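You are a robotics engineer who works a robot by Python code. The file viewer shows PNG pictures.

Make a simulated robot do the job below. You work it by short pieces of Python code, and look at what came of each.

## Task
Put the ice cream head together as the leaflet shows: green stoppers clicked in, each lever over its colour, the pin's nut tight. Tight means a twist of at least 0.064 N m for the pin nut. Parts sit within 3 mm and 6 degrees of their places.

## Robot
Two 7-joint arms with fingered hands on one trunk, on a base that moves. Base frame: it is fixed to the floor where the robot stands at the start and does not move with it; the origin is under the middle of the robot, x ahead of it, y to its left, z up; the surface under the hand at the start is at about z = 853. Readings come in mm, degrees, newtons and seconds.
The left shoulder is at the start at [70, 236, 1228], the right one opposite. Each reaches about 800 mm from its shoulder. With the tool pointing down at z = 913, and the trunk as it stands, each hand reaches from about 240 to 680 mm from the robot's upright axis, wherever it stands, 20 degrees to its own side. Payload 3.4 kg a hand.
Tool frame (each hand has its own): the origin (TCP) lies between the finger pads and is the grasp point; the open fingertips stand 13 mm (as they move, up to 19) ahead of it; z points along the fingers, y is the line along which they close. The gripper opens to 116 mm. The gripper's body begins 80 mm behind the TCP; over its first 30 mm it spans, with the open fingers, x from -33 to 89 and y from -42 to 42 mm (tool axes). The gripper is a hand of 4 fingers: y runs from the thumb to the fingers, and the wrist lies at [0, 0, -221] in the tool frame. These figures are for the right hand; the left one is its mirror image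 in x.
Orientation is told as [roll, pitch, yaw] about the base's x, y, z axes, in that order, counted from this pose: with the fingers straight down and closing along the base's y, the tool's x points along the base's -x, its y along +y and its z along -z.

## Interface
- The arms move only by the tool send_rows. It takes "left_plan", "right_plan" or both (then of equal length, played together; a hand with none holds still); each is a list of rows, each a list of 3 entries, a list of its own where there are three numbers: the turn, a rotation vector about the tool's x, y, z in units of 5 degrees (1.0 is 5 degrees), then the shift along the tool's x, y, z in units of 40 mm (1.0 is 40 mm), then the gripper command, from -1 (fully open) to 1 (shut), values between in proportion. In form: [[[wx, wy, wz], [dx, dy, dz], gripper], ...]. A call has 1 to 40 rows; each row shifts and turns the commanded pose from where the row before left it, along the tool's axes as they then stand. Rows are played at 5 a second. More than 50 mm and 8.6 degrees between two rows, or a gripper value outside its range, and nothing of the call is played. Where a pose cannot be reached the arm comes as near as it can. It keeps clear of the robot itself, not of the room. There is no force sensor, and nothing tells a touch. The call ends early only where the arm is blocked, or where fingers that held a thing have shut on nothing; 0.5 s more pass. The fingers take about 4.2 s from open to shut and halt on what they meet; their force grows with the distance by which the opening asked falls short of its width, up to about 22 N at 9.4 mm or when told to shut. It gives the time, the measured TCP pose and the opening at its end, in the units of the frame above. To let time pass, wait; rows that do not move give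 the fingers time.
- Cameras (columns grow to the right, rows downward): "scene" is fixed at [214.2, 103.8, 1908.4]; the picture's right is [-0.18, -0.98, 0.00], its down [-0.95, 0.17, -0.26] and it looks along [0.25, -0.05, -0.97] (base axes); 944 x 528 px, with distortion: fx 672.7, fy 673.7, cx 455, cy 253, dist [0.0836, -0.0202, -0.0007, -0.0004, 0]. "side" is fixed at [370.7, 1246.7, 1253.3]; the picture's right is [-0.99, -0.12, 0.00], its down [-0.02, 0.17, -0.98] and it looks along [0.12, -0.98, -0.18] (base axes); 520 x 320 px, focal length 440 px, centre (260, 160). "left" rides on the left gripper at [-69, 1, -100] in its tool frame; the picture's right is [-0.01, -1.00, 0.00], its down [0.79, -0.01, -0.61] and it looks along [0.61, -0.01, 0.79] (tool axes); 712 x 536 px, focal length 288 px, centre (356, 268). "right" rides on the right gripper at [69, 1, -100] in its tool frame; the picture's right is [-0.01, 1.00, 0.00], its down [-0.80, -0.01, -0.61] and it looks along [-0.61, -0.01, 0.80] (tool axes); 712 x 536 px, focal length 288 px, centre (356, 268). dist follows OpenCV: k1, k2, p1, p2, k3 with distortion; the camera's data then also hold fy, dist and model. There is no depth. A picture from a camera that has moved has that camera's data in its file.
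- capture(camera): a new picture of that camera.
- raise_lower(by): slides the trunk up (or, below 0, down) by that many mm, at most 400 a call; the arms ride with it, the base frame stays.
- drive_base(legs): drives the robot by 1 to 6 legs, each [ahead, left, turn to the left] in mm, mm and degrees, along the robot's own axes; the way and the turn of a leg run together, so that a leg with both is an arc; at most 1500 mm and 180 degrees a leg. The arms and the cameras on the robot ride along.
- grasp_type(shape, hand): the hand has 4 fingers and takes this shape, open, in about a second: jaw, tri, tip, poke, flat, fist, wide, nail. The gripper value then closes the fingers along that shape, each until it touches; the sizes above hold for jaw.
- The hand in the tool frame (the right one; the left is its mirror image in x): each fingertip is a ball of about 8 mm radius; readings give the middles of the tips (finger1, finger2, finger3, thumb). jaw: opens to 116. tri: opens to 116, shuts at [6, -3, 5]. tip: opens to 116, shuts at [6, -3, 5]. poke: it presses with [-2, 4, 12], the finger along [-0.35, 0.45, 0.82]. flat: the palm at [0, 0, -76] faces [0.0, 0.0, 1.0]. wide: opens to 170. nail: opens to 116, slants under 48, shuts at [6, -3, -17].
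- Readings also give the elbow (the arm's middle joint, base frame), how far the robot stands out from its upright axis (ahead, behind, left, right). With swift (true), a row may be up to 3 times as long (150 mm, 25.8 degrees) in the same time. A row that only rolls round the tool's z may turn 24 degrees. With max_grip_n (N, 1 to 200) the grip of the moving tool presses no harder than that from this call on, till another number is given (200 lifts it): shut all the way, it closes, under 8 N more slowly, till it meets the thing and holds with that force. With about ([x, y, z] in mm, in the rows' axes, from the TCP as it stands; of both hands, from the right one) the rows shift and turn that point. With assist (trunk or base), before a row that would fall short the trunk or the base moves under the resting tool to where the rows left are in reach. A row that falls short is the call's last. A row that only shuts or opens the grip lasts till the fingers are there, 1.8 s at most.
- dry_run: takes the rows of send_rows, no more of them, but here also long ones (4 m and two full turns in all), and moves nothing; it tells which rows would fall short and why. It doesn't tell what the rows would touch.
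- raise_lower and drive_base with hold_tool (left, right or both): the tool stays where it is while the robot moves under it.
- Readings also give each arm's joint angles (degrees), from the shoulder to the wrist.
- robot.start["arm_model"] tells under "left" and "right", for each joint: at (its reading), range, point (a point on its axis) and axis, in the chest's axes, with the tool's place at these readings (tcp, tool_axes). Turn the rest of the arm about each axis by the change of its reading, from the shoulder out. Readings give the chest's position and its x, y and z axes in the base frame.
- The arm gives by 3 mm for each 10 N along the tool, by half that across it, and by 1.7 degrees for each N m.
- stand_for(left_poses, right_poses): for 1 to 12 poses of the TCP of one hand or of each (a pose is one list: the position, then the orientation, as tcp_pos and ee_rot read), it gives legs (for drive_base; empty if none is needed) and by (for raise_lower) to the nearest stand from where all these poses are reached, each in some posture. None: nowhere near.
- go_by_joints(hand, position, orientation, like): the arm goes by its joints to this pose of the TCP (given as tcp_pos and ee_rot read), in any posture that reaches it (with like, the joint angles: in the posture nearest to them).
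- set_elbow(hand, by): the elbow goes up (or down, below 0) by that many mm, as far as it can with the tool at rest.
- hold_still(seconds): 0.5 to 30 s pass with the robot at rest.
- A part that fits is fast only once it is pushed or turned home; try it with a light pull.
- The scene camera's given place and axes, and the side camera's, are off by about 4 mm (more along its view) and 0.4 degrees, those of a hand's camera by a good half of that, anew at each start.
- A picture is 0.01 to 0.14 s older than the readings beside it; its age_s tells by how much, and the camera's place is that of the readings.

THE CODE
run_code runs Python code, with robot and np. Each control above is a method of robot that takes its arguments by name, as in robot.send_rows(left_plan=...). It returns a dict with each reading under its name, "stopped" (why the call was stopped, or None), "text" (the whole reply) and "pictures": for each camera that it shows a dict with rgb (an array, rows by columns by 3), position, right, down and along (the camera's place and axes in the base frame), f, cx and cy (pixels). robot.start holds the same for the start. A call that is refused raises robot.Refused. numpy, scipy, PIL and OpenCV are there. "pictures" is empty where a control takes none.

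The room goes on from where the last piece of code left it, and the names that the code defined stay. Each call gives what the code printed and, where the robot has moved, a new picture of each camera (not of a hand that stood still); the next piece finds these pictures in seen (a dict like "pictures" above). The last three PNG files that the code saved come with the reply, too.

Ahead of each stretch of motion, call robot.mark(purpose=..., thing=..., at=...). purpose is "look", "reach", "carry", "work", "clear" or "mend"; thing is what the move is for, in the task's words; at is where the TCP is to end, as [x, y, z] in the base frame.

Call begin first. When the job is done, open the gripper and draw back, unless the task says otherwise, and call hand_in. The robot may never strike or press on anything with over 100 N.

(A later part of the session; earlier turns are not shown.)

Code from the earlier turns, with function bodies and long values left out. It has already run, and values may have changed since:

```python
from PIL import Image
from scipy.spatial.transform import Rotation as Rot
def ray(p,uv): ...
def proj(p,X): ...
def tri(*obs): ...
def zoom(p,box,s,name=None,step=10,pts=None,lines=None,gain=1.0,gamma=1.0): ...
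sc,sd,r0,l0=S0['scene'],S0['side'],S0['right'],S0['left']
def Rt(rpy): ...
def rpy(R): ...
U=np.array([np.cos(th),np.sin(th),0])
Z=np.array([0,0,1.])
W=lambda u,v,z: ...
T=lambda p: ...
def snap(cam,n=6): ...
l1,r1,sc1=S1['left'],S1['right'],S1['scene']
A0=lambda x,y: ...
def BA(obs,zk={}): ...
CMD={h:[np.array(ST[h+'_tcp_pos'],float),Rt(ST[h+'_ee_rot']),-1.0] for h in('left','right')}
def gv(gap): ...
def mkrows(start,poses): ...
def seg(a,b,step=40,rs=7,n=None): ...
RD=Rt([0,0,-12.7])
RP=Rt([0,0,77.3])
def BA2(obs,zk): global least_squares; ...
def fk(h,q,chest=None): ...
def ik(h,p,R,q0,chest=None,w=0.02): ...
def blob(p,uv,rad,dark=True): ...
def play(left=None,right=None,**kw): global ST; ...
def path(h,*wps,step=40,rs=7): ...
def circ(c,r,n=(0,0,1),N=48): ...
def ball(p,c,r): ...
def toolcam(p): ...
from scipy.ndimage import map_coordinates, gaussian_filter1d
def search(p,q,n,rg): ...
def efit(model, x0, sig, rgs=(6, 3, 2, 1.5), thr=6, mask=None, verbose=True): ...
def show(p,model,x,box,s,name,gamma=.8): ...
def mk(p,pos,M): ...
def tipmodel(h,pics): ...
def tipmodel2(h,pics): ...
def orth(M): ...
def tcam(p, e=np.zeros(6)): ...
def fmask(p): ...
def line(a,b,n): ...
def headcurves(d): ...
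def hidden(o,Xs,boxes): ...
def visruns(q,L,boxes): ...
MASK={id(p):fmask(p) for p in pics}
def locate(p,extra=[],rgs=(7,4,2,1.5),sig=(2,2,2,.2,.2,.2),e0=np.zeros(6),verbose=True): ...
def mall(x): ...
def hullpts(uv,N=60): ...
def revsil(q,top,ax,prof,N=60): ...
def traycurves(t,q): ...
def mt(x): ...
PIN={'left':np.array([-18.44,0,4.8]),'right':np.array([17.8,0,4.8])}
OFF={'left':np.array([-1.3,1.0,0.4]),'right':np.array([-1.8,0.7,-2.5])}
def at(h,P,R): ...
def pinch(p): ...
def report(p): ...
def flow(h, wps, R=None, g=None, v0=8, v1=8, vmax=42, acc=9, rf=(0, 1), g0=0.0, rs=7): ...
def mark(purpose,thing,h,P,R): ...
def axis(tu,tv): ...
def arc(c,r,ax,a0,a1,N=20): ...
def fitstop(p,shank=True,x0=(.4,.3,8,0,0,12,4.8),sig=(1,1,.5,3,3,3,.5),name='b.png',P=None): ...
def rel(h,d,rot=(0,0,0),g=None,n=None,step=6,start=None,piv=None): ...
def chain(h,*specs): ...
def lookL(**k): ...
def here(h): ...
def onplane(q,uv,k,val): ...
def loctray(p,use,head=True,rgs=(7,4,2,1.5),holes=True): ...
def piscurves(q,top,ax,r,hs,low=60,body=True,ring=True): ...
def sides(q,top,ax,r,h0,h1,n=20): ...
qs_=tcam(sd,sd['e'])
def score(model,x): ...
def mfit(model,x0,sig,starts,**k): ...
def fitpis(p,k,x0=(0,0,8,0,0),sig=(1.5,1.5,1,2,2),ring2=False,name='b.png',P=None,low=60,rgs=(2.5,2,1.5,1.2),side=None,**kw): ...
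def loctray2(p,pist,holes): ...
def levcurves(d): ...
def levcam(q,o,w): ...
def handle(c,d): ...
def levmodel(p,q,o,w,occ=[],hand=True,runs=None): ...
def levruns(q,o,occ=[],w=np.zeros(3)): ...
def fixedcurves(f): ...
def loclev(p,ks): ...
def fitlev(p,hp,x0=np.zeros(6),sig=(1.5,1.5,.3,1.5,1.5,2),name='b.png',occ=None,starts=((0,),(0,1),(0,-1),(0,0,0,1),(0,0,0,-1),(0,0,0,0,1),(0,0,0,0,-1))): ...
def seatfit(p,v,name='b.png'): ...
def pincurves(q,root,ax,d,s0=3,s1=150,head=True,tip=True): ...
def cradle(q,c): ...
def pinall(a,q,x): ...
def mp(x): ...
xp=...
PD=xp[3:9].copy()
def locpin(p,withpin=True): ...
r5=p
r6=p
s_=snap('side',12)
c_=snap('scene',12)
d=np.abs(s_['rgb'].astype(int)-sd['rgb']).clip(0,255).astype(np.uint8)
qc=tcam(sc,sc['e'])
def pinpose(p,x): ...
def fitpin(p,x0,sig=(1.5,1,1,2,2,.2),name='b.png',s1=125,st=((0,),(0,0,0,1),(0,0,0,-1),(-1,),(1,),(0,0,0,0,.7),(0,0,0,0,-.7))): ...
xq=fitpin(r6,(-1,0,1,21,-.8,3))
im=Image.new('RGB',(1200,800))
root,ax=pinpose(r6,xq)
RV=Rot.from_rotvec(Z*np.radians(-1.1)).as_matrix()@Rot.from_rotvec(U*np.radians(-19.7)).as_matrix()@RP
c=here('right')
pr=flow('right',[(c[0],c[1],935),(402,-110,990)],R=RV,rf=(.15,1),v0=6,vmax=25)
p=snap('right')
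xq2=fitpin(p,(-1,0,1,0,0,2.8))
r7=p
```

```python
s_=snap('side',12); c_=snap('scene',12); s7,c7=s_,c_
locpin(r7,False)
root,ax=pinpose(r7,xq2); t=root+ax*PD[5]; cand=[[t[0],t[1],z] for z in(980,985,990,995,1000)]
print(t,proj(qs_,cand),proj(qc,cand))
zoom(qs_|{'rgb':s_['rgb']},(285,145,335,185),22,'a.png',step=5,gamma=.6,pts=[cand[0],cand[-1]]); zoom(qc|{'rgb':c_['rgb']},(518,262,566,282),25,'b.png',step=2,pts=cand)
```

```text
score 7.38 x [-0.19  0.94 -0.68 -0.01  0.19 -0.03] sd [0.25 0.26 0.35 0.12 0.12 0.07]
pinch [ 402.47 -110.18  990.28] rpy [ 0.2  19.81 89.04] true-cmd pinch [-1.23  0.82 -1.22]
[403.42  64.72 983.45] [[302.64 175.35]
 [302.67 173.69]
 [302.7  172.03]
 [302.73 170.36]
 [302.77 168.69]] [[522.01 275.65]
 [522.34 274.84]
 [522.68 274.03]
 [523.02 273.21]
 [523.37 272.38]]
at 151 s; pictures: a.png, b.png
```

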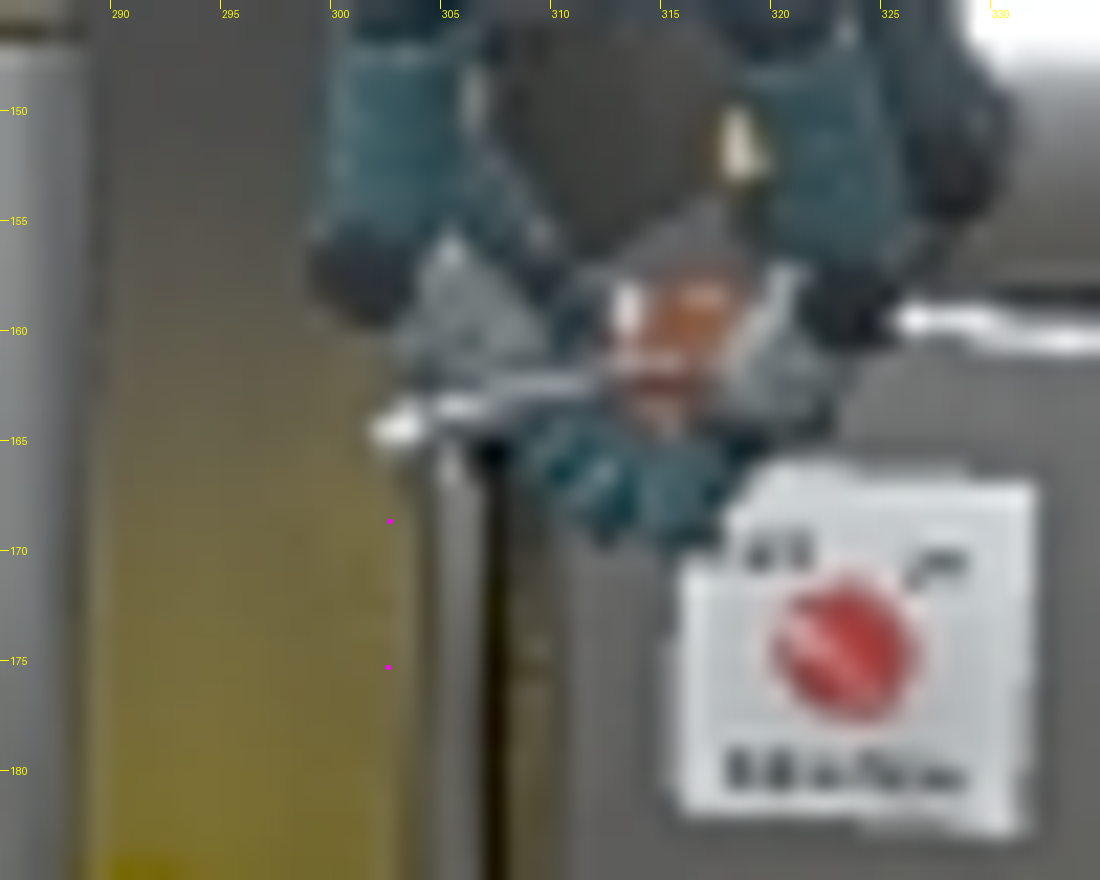

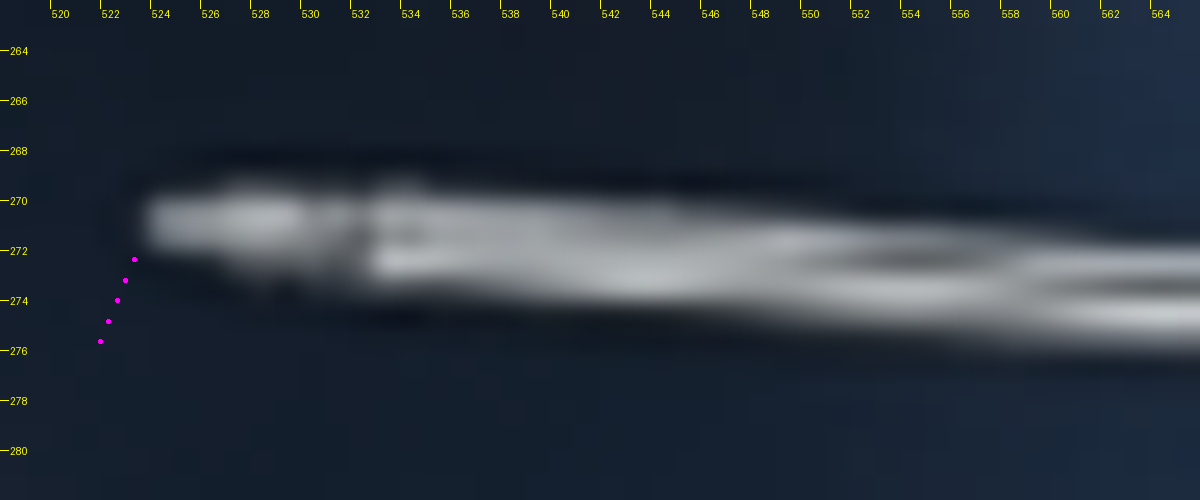

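```python
def knobrows(p):
    a=p['rgb'].astype(float); o=(a[...,0]-a[...,2])[165:250,350:378].mean(1); o=(o-o[:5].mean())/(o[25:55].mean()-o[:5].mean())
    i=np.argmax(o>.5); j=len(o)-1-np.argmax(o[::-1]>.5)
    w=(a[...,0]-a[...,2])[165+i+3:165+i+8,320:410].mean(0); w=(w-w[:5].mean())/(w[30:60].mean()-w[:5].mean()); k=np.argmax(w>.5); l=len(w)-1-np.argmax(w[::-1]>.5)
    return np.array([165+i-(o[i]-.5)/(o[i]-o[i-1]),165+j+(o[j]-.5)/(o[j]-o[j+1]),320+k-(w[k]-.5)/(w[k]-w[k-1]),320+l+(w[l]-.5)/(w[l]-w[l+1])])
print(knobrows(r6),knobrows(r7),knobrows(snap('right')))
ST=robot.hold_still(seconds=0.5); print(ST['clock'],ST['right_fingertips'])
p=snap('right'); print(knobrows(p))
s_=snap('side',12); zoom(s_,(285,145,335,185),22,'a.png',step=5,gamma=.6)
```

```text
[179.06 234.01 333.16 393.81] [176.12 230.97 333.12 392.06] [176.12 230.97 333.12 392.05]
151.4 [[18.9, 16.0, 3.7], [-18.9, 6.7, 3.9], [-19.2, -2.3, 1.4], [18.9, -14.3, 3.6]]
[176.03 230.97 333.03 391.94]
at 151 s; pictures: scene, side, a.png
```

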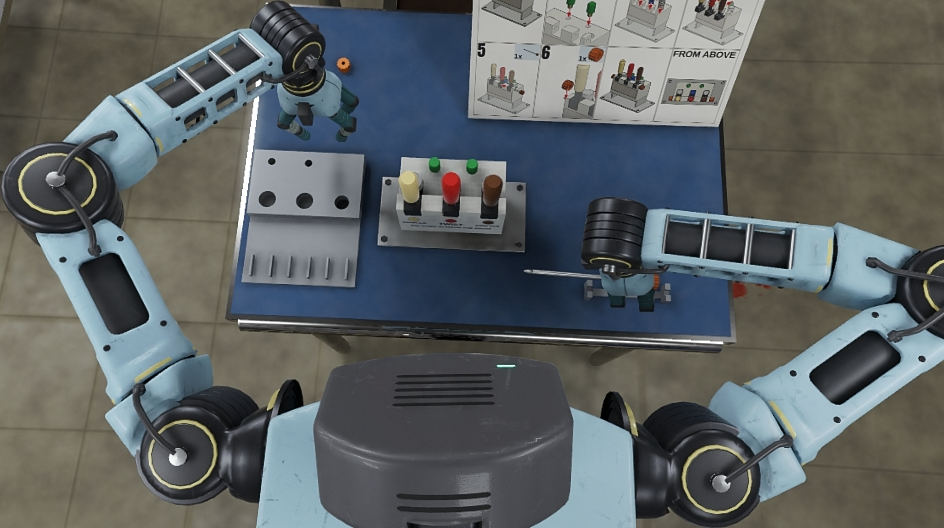

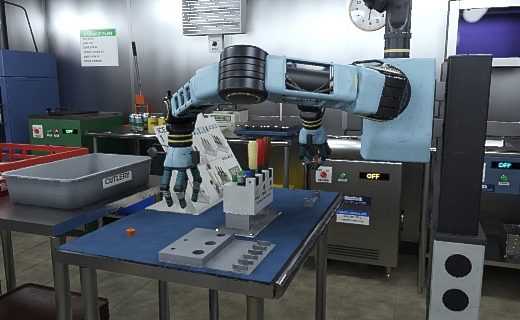

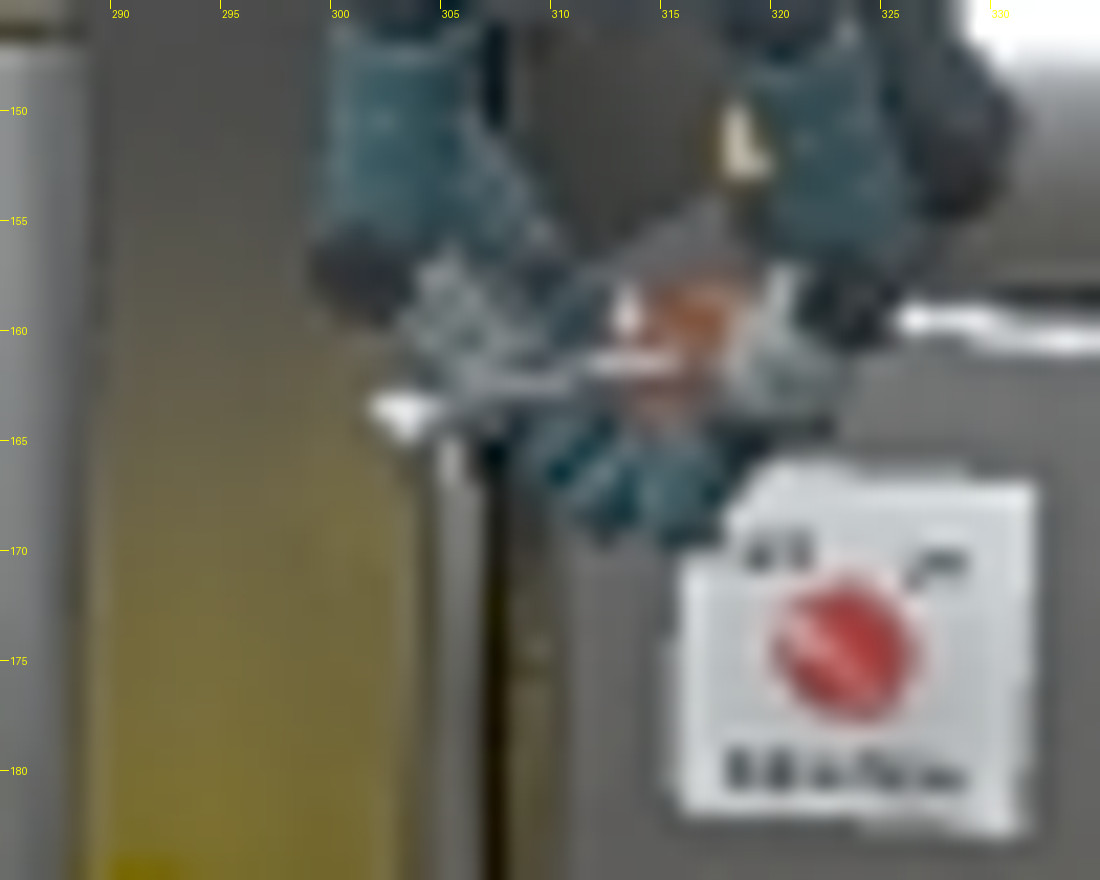

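```python
r8=p; c8=snap('scene',12); s8=s_
im=Image.new('RGB',(1440,960))
for i,a in enumerate((r6,r7,r8)): im.paste(zoom(a,(322,170,402,330),6,gamma=.6),(480*i,0))
im.save('a.png')
d=(128+3*(r8['rgb'].astype(int)-r7['rgb'])).clip(0,255).astype(np.uint8); zoom({'rgb':d},(260,80,470,460),3,'b.png')
im=Image.new('RGB',(1200,800))
for i,a in enumerate((c7,c8)): im.paste(zoom(a,(518,263,566,279),25,step=2),(0,400*i))
im.save('c.png')
```

```text
at 151 s; pictures: a.png, b.png, c.png
```

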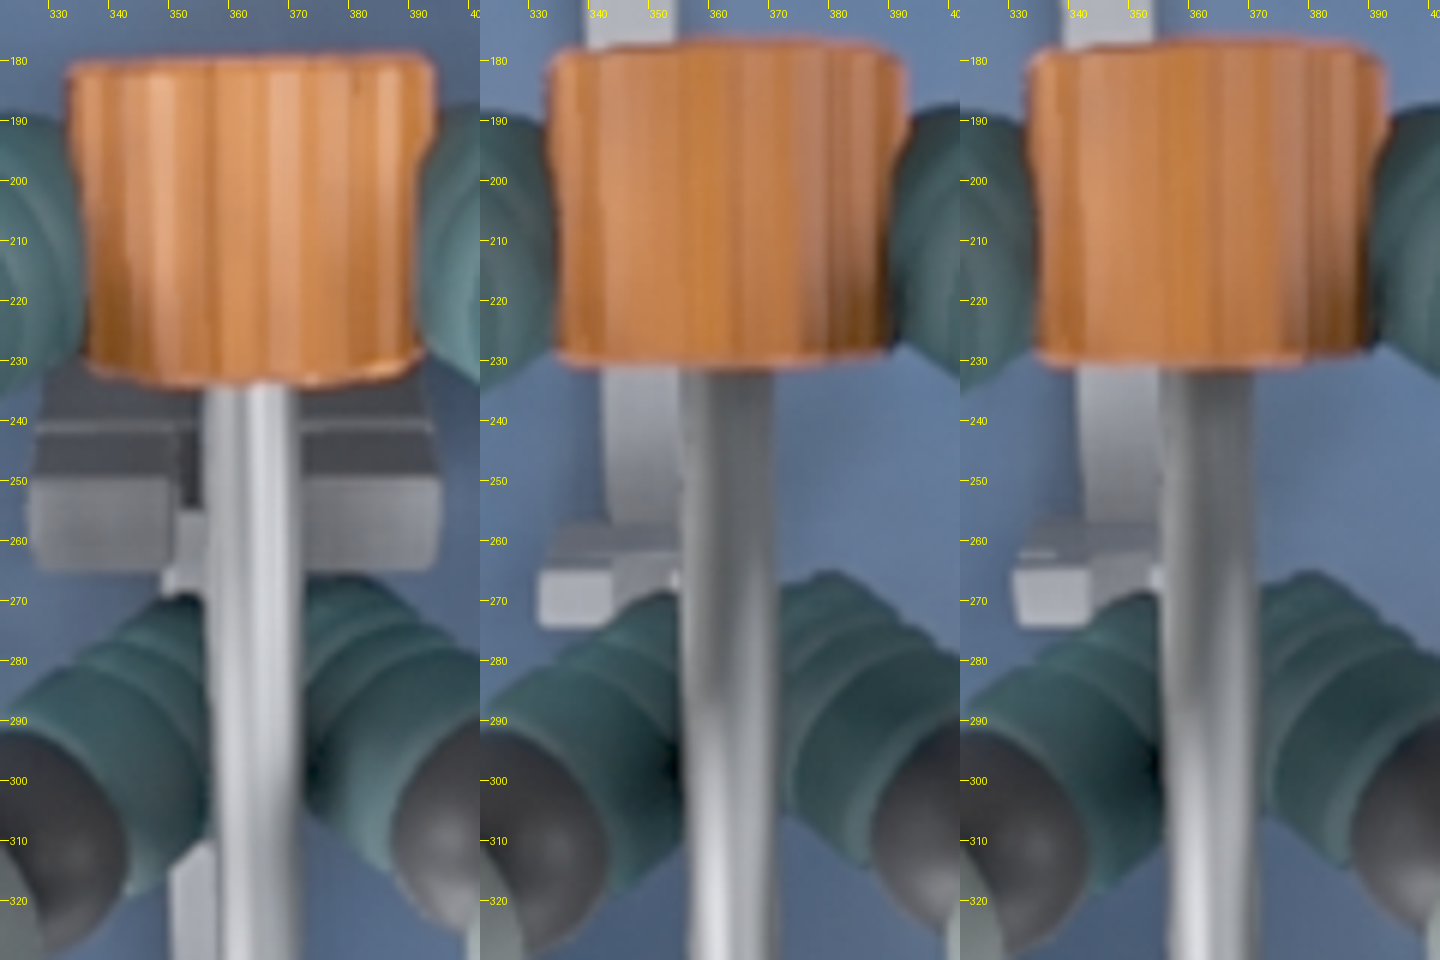

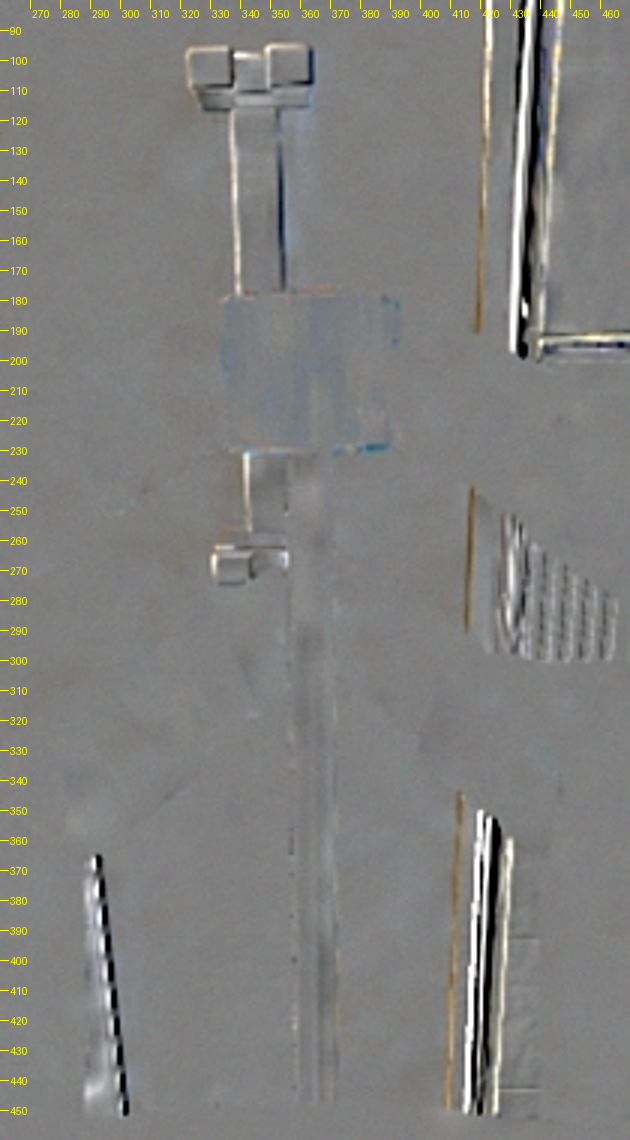

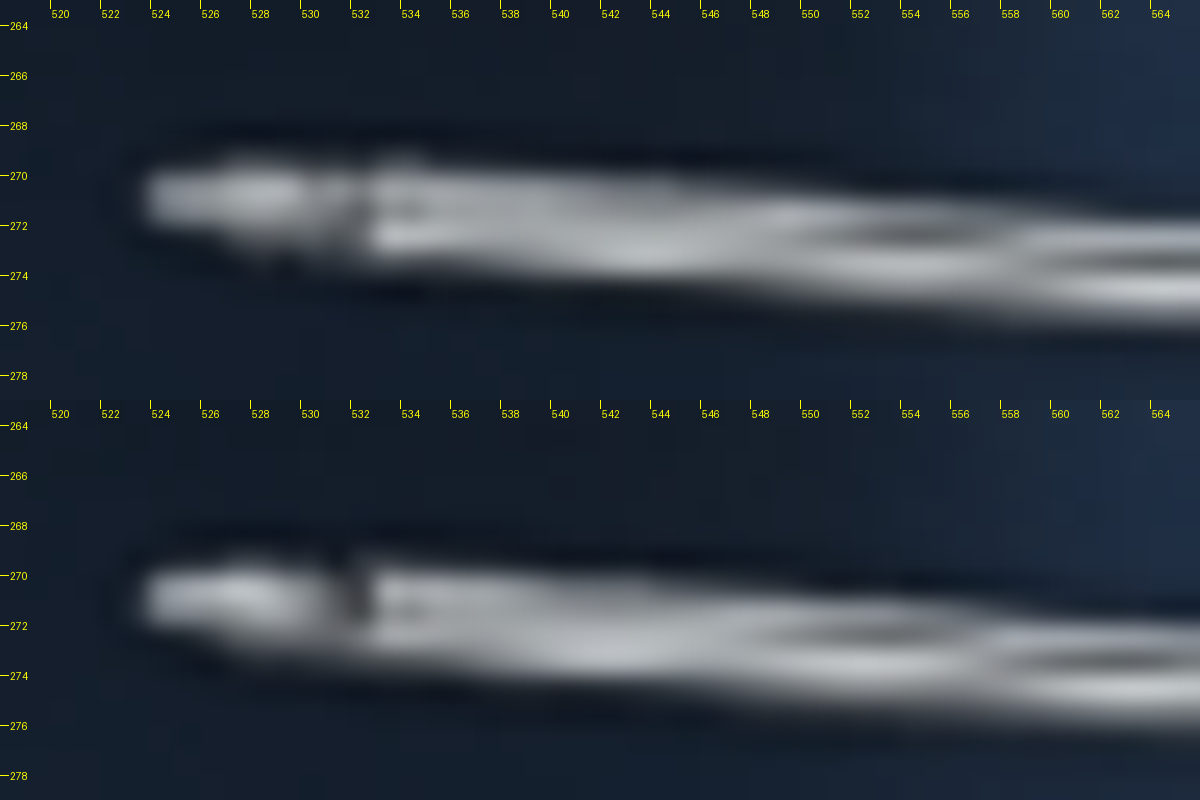

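```python
b0=np.array(ST['robot x, y, heading'])
ST=robot.drive_base(legs=[[75,0,0]]); print(ST['text'])
b1=np.array(ST['robot x, y, heading']); dR=Rot.from_rotvec(Z*np.radians(b1[2]-b0[2])).as_matrix()
for h in CMD:
    CMD[h][0]=np.r_[b1[:2],0]+dR@(CMD[h][0]-np.r_[b0[:2],0]); CMD[h][1]=dR@CMD[h][1]; print(T(CMD[h][0]),T(ST[h+'_tcp_pos']),rpy(CMD[h][1]))
r9=snap('right'); print(knobrows(r9)); l24=snap('left'); s9=snap('side',12)
zoom(l24,(310,0,400,90),9,'a.png',gamma=.7); zoom(s9,(255,140,305,190),18,'b.png',step=5,gamma=.6)
```

```text
clock: 155.3
left_tcp_pos: [757.1, 209.8, 964.3]
left_ee_rot: [-0.1, 0.2, -12.5]
left_finger_gap: 37.6
left_shape: tri
left_fingertips: [[-19.2, 27.8, 5.3], [19.8, 26.3, 5.8], [19.1, -26.8, 4.7], [-18.0, -26.8, 4.5]]
left_joint angles: [101.8, 39.1, -114.2, 84.4, -78.8, 74.4, -48.5]
left_elbow: [558.3, 431.8, 1262.5]
right_tcp_pos: [432.8, -191.2, 988.5]
right_ee_rot: [-0.1, 19.6, 76.4]
right_finger_gap: 15.5
right_shape: jaw
right_fingertips: [[20.2, 14.8, 3.9], [-18.8, 5.9, 2.1], [-18.9, -2.9, -1.3], [19.0, -14.7, 3.8]]
right_joint angles: [105.9, 60.1, -112.9, 142.1, -95.1, 97.8, 82.2]
right_elbow: [312.5, -387.4, 1262.1]
trunk travel left (down, up): [-735.0, 205.0]
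robot x, y, heading: [188.7, 110.1, -12.4]
stands out: [633.0, 263.0, 463.0, 528.0]
chest position: [189.8, 113.3, 1227.4]
chest axes: [[0.9775, -0.2107, -0.0027], [0.2107, 0.9775, 0.0002], [0.0026, -0.0007, 1.0]]
stopped in leg 1: the robot was blocked (the scanner: something stands in the base's way); the commanded pose is now the measured one
[695.75 369.49 964.8 ] [692.45 371.11 964.3 ] [  0.    0.  -12.7]
[467.06 -90.34 989.77] [464.25 -91.37 988.5 ] [ 0.  19.7 76.2]
[175.89 230.65 331.1  389.74]
at 155 s; pictures: scene, right, left, side, a.png, b.png
```

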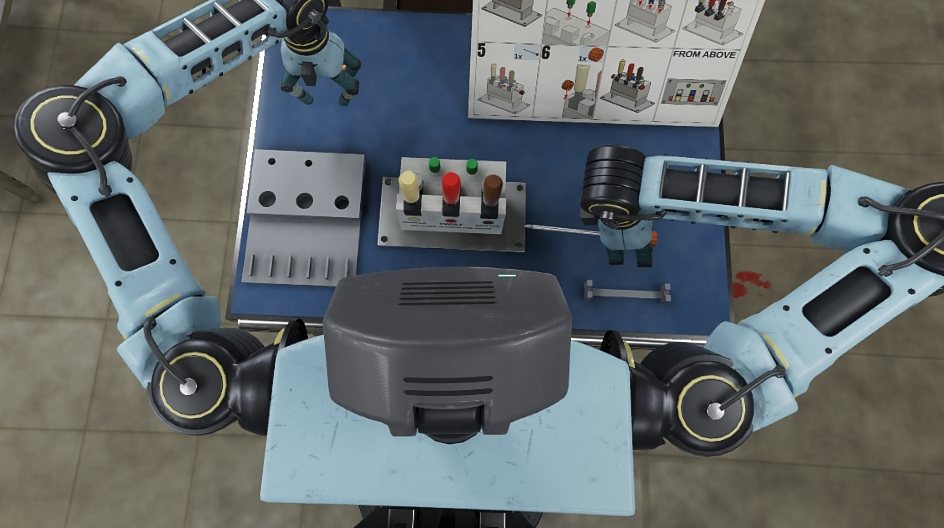

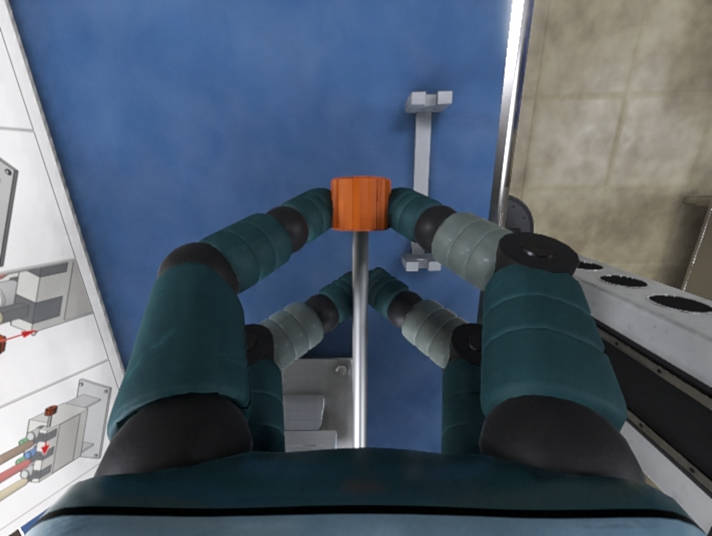

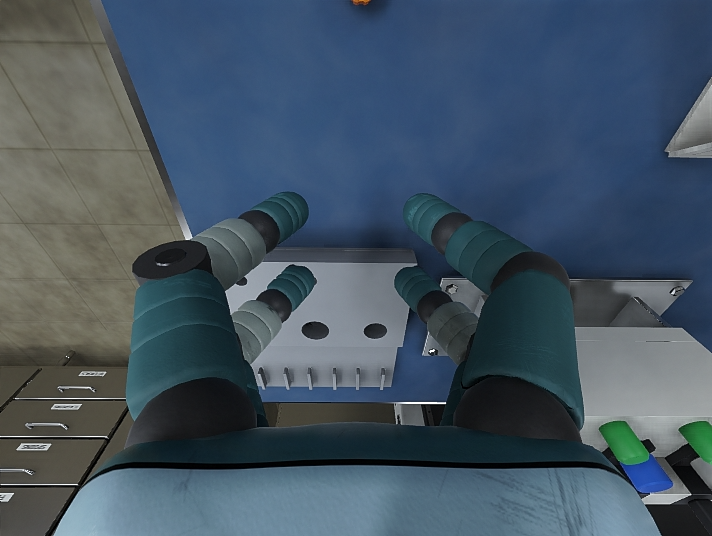

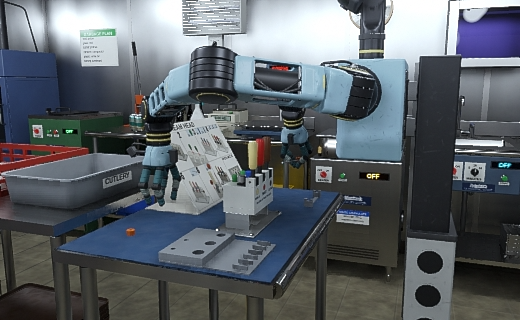

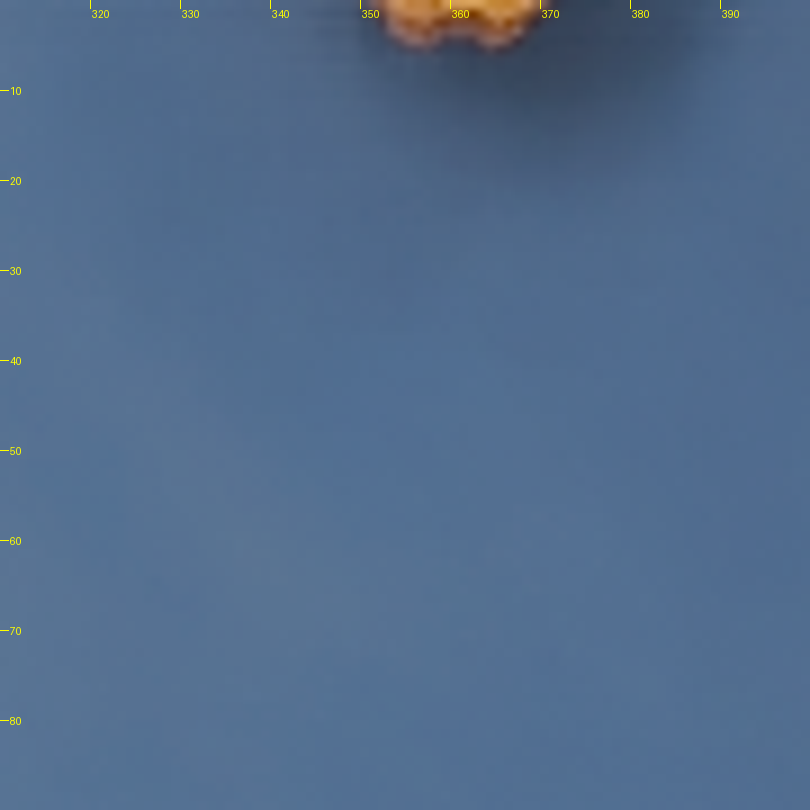

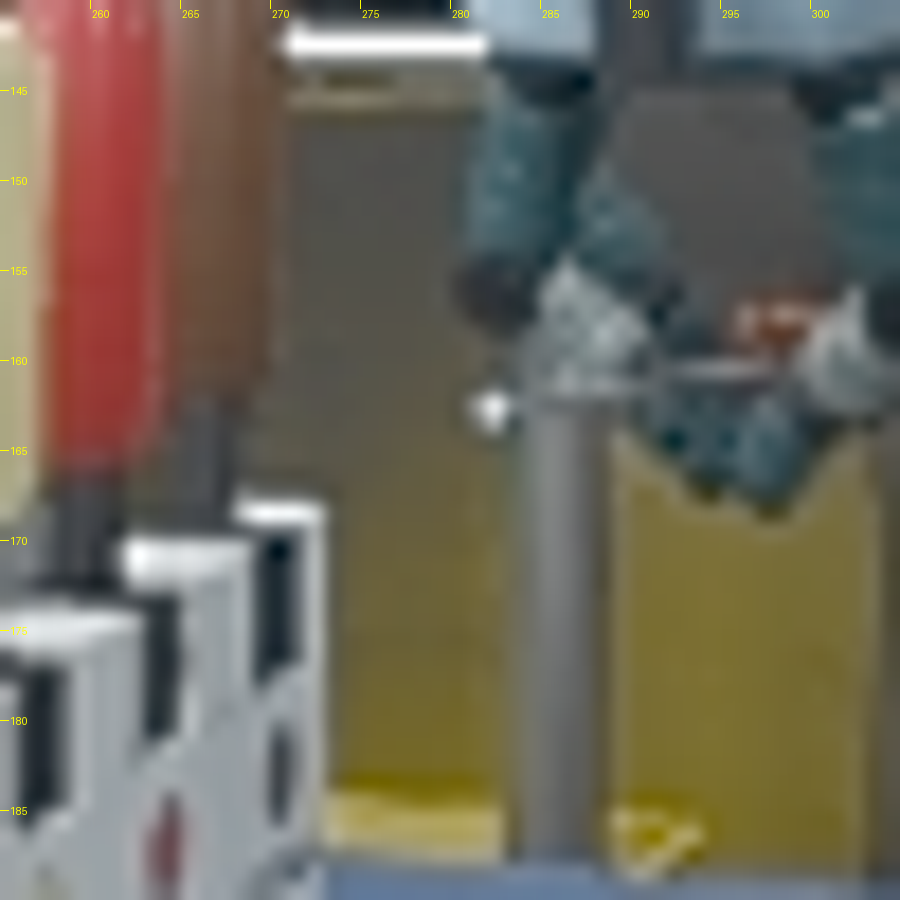

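```python
for h in CMD: CMD[h][0]=np.array(ST[h+'_tcp_pos'],float); CMD[h][1]=Rt(ST[h+'_ee_rot'])
locpin(r9,False); c9=snap('scene',12)
zoom(c9,(518,217,566,237),25,'a.png',step=2)
print(robot.dry_run(left_plan=mkrows(CMD['left'],[(W(*at('left',(790.5,369.4,z),RD)),RD,0) for z in(900,861)]))['text'])
print(ik('left',W(*at('left',(790.5,369.4,861),RD)),RD,np.array(ST['left_joint angles'])))
def shaftline(p,rows=range(240,445,4)):
    # centre of the shaft per picture row, from its two outer edges
    out=[]; g=p['rgb'].astype(float)
    for y in rows:
        pr=g[y:y+4,335:390].mean(0); d=np.linalg.norm(gaussian_filter1d(pr,.8,axis=0,order=1),axis=1); xs=np.arange(len(d))+335.5
        w=np.interp(y,[240,300,445],[15.6,15.2,13.0]); cs=np.arange(350,375,.1); s=np.sqrt(np.interp(cs-w/2,xs,d)*np.interp(cs+w/2,xs,d)); out.append((cs[s.argmax()],y+2))
    out=np.array(out); k=np.polyfit(out[:,1],out[:,0],1)
    for _ in range(5):
        r=out[:,0]-np.polyval(k,out[:,1]); k=np.polyfit(out[:,1],out[:,0],1,w=1/np.sqrt(1+(r/.3)**2))
    return k,np.median(np.abs(r))
def pinplane(p):
    k,e=shaftline(p); q=tcam(p,p['e']); o,d1=ray(q,(np.polyval(k,240),240)); _,d2=ray(q,(np.polyval(k,445),445)); n=np.cross(d1,d2); n/=np.linalg.norm(n)*np.sign(n[0]); print('shaft',np.polyval(k,[240,445]),e)
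    return lambda v,z:o[0]-(n[1]*(v-o[1])+n[2]*(z-o[2]))/n[0]
f=pinplane(r9); print(f(-110,990),f(64,1013)); zoom(r9,(335,230,390,455),5,'b.png')
```

```text
score 8.37 x [-1.6   1.07 -0.02 -0.01  0.18 -0.08] sd [0.25 0.27 0.25 0.11 0.12 0.07]
pinch [ 462.33 -109.37  990.19] rpy [ 0.09 19.61 89.09] true-cmd pinch [-1.62  1.07 -0.01]
every row is in reach
left fingertips at the last pose, as now bent (base frame): [[860.0, 209.0, 862.0], [823.0, 218.0, 862.0], [811.0, 165.0, 862.0], [847.0, 157.0, 862.0]]
(array([  81.94,   15.77, -109.29,   36.79,  -77.14,   70.93,  -70.37]), np.float64(0.04421252478845401), array([ 491.67,  438.7 , 1180.24]))
shaft [360.22 359.51] 0.3980201176357241
462.55872117946836 466.873545892625
at 155 s; pictures: scene, side, a.png, b.png
```

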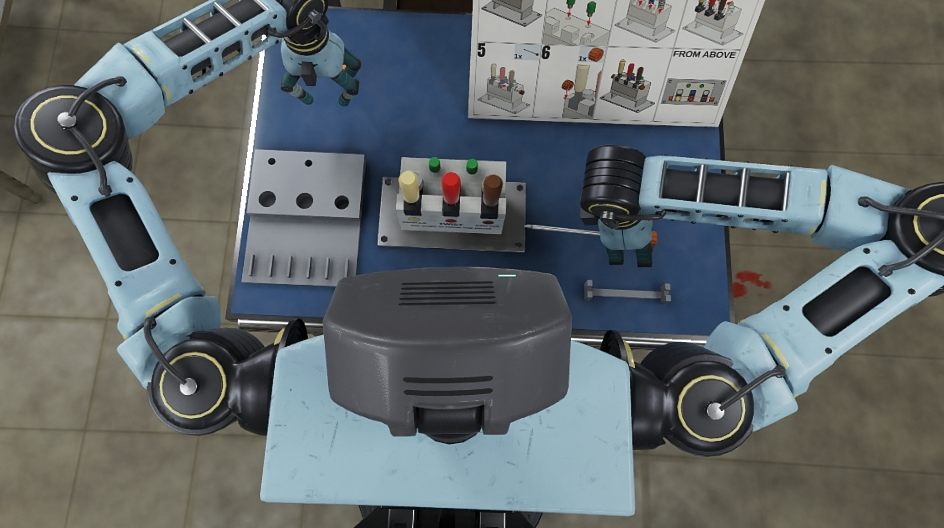

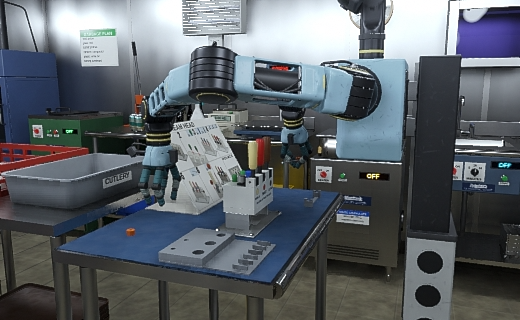

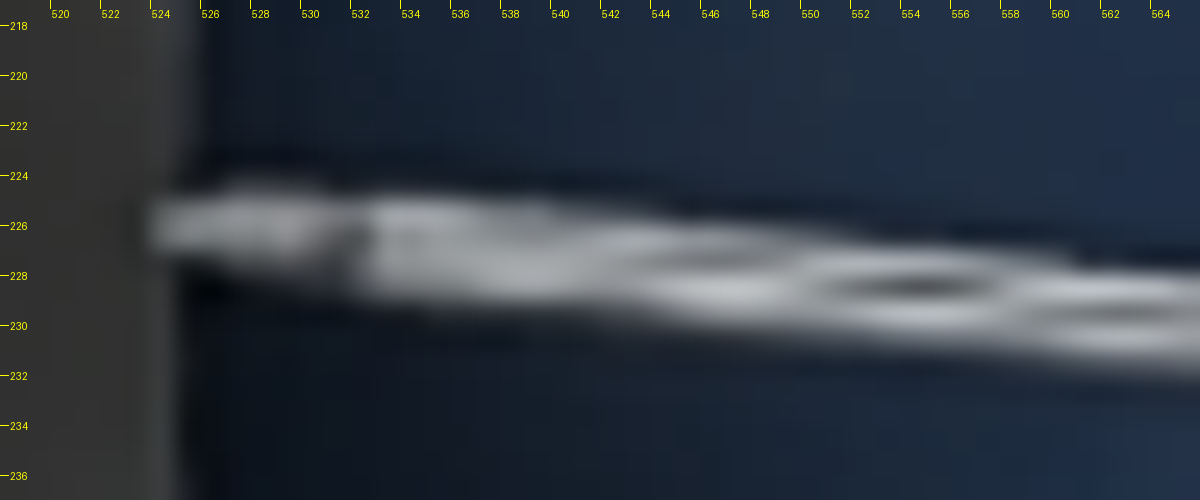

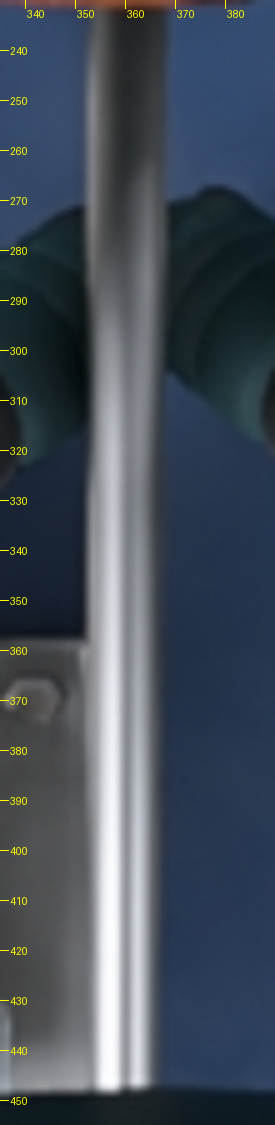

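```python
t,e=tri((qs_,(281.85,163.2)),(qc,(524.4,226.05))); P=pinch(r9); print(t,e,P,onplane(qc,(524.4,226.05),0,f(64,1013)))
K=np.array([f(P[1],P[2]),P[1],P[2]+.3]); d=t-K; el=np.degrees(np.arctan2(d[2],d[1])); yw=np.degrees(np.arctan2(d[0],d[1])); print(d,el,yw)
OFF['right']=P-T(CMD['right'][0]+CMD['right'][1]@PIN['right'])
RV=Rot.from_rotvec(U*np.radians(-el)).as_matrix()@Rot.from_rotvec(Z*np.radians(yw)).as_matrix()@CMD['right'][1]
assert 5<el<11 and 0<yw<3
pr=flow('right',[(498.6-(K[0]-P[0]),42-np.linalg.norm(d),990.0)],R=RV,v0=6,v1=6,vmax=12)
OFF['left']=np.array([-1.3,1.6,-.2])
pl=flow('left',[(738,369.4,925)],R=RD,vmax=14)
print(len(pr),len(pl),robot.dry_run(right_plan=mkrows(CMD['right'],pr+rel('right',(0,110,0),start=pr[-1],n=4)))['text'][:100])
play(left=pl,right=pr)
r10=snap('right'); locpin(r10,False); f=pinplane(r10); print(knobrows(r10),f(-133,990),f(42,990))
c10=snap('scene',12); s10=snap('side',12); l25=snap('left')
cand=[[498.6,42,990.3],[498.6,0,990.3],[498.6,91.4,990.3]]; print(proj(qs_,cand),proj(qc,cand))
zoom(qs_|{'rgb':s10['rgb']},(260,150,305,190),22,'a.png',step=5,gamma=.6,pts=cand); zoom(qc|{'rgb':c10['rgb']},(530,198,578,218),25,'b.png',step=2,pts=cand); zoom(l25,(315,5,400,90),9,'c.png',gamma=.7)
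```

```text
[ 467.11   65.77 1012.38] [0.38 0.38] [ 462.33 -109.37  990.19] [ 466.87   65.65 1011.89]
[  4.54 175.15  21.89] 7.12501599298946 1.4838256344275198
6 5 every row is in reach
right fingertips at the last pose, as now bent (base frame): [[467.0, -132.0, 
left cmd [720.86 367.8  930.  ] read [721.32 365.83 930.8 ] [-0.1, 0.2, -12.5] gap 37.6 tips [[-19.2, 27.8, 5.3], [19.8, 26.3, 5.8], [19.1, -26.8, 4.7], [-18.0, -26.8, 4.5]] q [96.0, 32.9, -113.8, 72.9, -78.7, 71.9, -53.2]
right cmd [ 499.78 -116.93  985.96] read [ 500.46 -117.86  986.  ] [-0.3, 26.7, 77.6] gap 13.2 tips [[20.2, 14.8, 3.9], [-18.3, 7.2, 3.1], [-18.8, -2.6, 1.8], [19.0, -14.7, 3.8]] q [105.2, 56.9, -114.9, 134.7, -99.1, 101.7, 76.7]
stopped: None t 157.1
>> left joints allow a turn about the tool's z of: [110.0, -230.0]
>> right joints allow a turn about the tool's z of: [90.0, -250.0]
score 7.71 x [-2.48  1.97 -0.85  0.01  0.19 -0.13] sd [0.27 0.3  0.37 0.11 0.11 0.08]
pinch [ 498.07 -134.61  989.19] rpy [-0.09 26.69 90.26] true-cmd pinch [-1.91  1.03 -0.83]
shaft [360.04 357.88] 0.2767944113110161
[176.2  230.93 330.55 390.08] 498.3205934108215 500.0543790202681
[[274.37 168.33]
 [278.53 165.88]
 [269.17 171.39]] [[539.86 210.09]
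 [569.26 211.28]
 [505.42 208.67]]
at 157 s; pictures: scene, right, left, side, a.png, b.png, c.png
```

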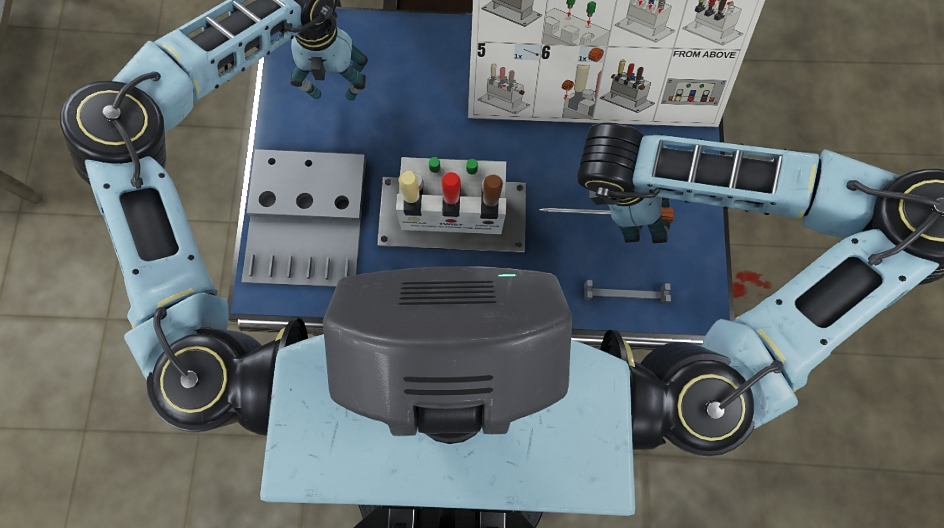

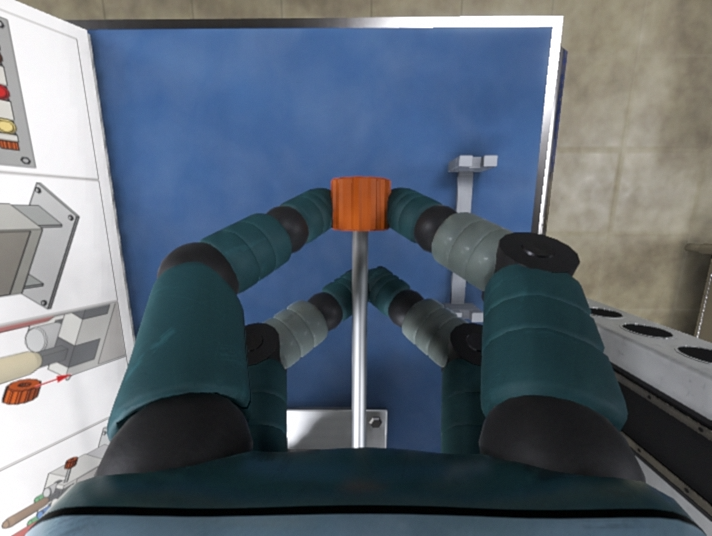

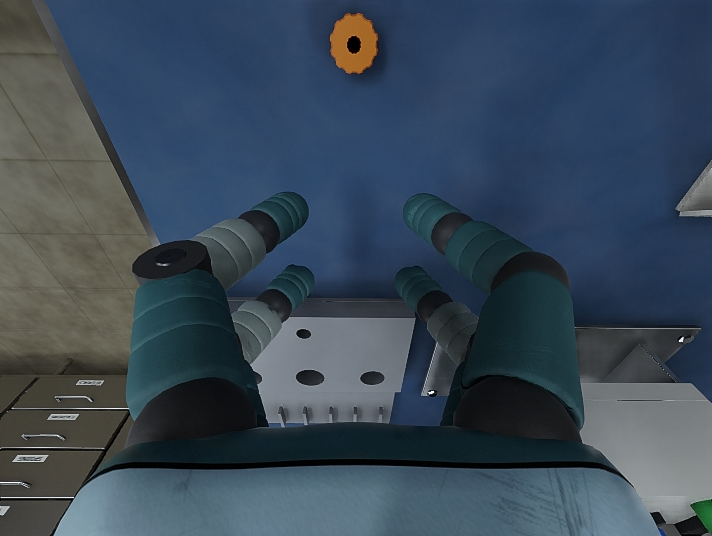

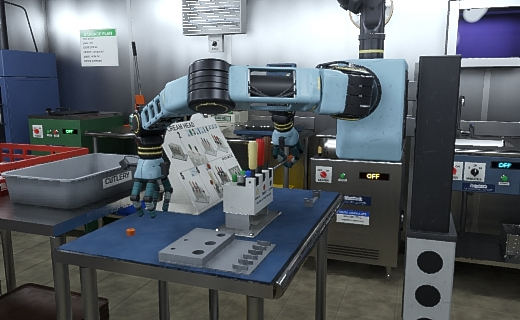

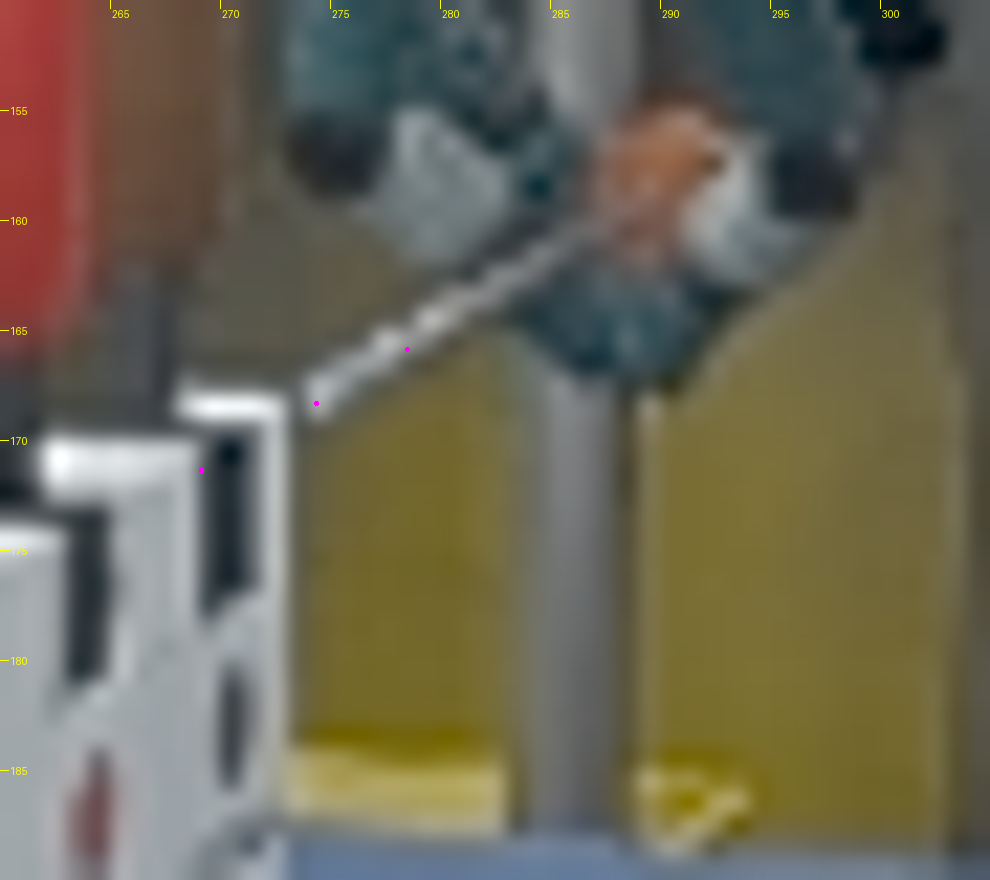

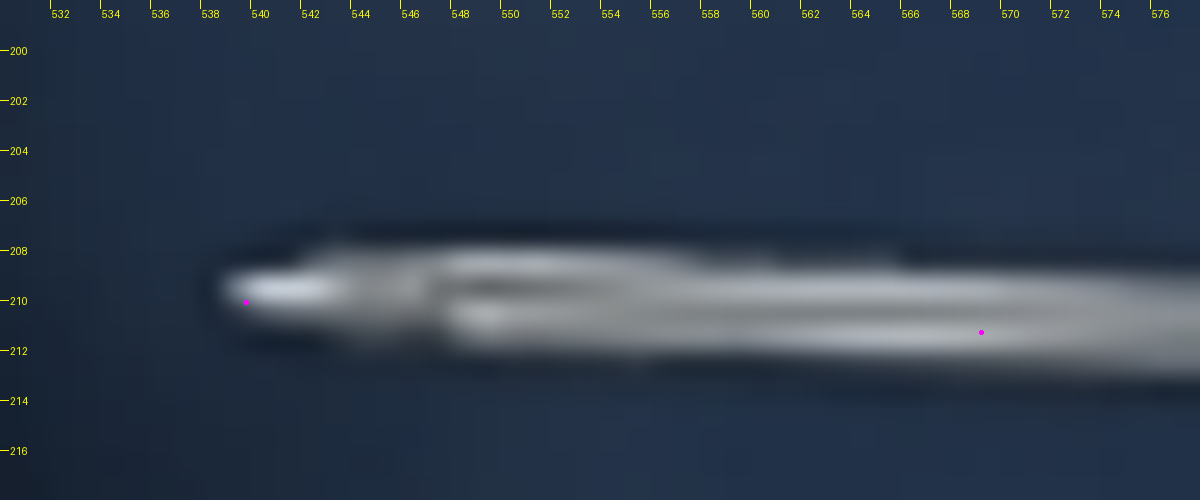

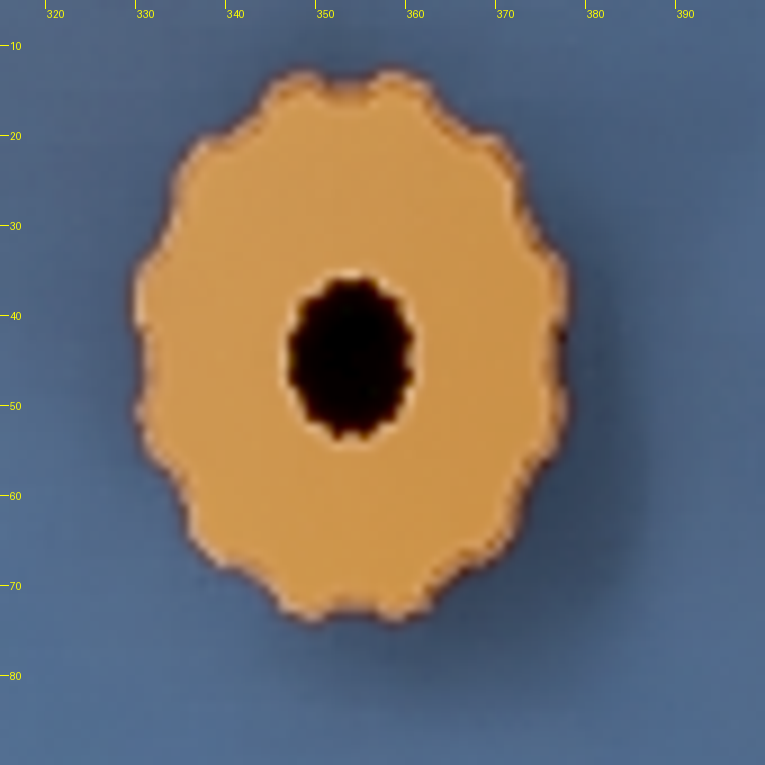

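```python
print(l25['rgb'][40:50,351:357].reshape(-1,3).mean(0))
play(right=chain('right',dict(d=(.3,20,.6),rot=(0,0,.42),n=2),dict(d=(0,23,0),n=3)))
def pincheck(tipv):
    r=snap('right'); MASK[id(r)]=fmask(r)
    locpin(r,False); f=pinplane(r); P=pinch(r); print(knobrows(r),'u knob',f(P[1],990),'u tip',f(P[1]+177,990),'tip v',P[1]+177.5)
    c=snap('scene',10); s=snap('side',10); cand=[[498.6,v,990.3] for v in(91.4,60,30,0,-30)]
    zoom(qs_|{'rgb':s['rgb']},(250,135,305,190),16,'a.png',step=5,gamma=.6,pts=cand); zoom(qc|{'rgb':c['rgb']},(490,195,554,223),20,'b.png',step=2,pts=cand); return r,c,s
r11,c11,s11=pincheck(86)
```

```text
[0.6  0.02 0.  ]
right cmd [499.94 -73.93 986.56] read [501.15 -75.47 986.9 ] [-0.1, 27.0, 78.0] gap 13.2 tips [[20.2, 14.8, 3.9], [-18.3, 7.2, 3.1], [-18.8, -2.6, 1.8], [19.0, -14.7, 3.8]] q [102.8, 47.0, -111.6, 131.8, -95.0, 101.9, 83.3]
stopped: None t 158.6
>> right joints allow a turn about the tool's z of: [90.0, -250.0]
score 5.79 x [-2.23  1.13 -1.02  0.01  0.19 -0.08] sd [0.3  0.33 0.46 0.11 0.11 0.08]
pinch [499.15 -93.04 990.02] rpy [ 0.11 26.98 90.72] true-cmd pinch [-1.13 -0.4  -0.59]
shaft [360.14 357.56] 0.22850733605093865
[176.33 230.78 330.64 390.09] u knob 499.3198012957306 u tip 500.2966956952603 tip v 84.46017389567284
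at 159 s; pictures: scene, right, side, a.png, b.png
```

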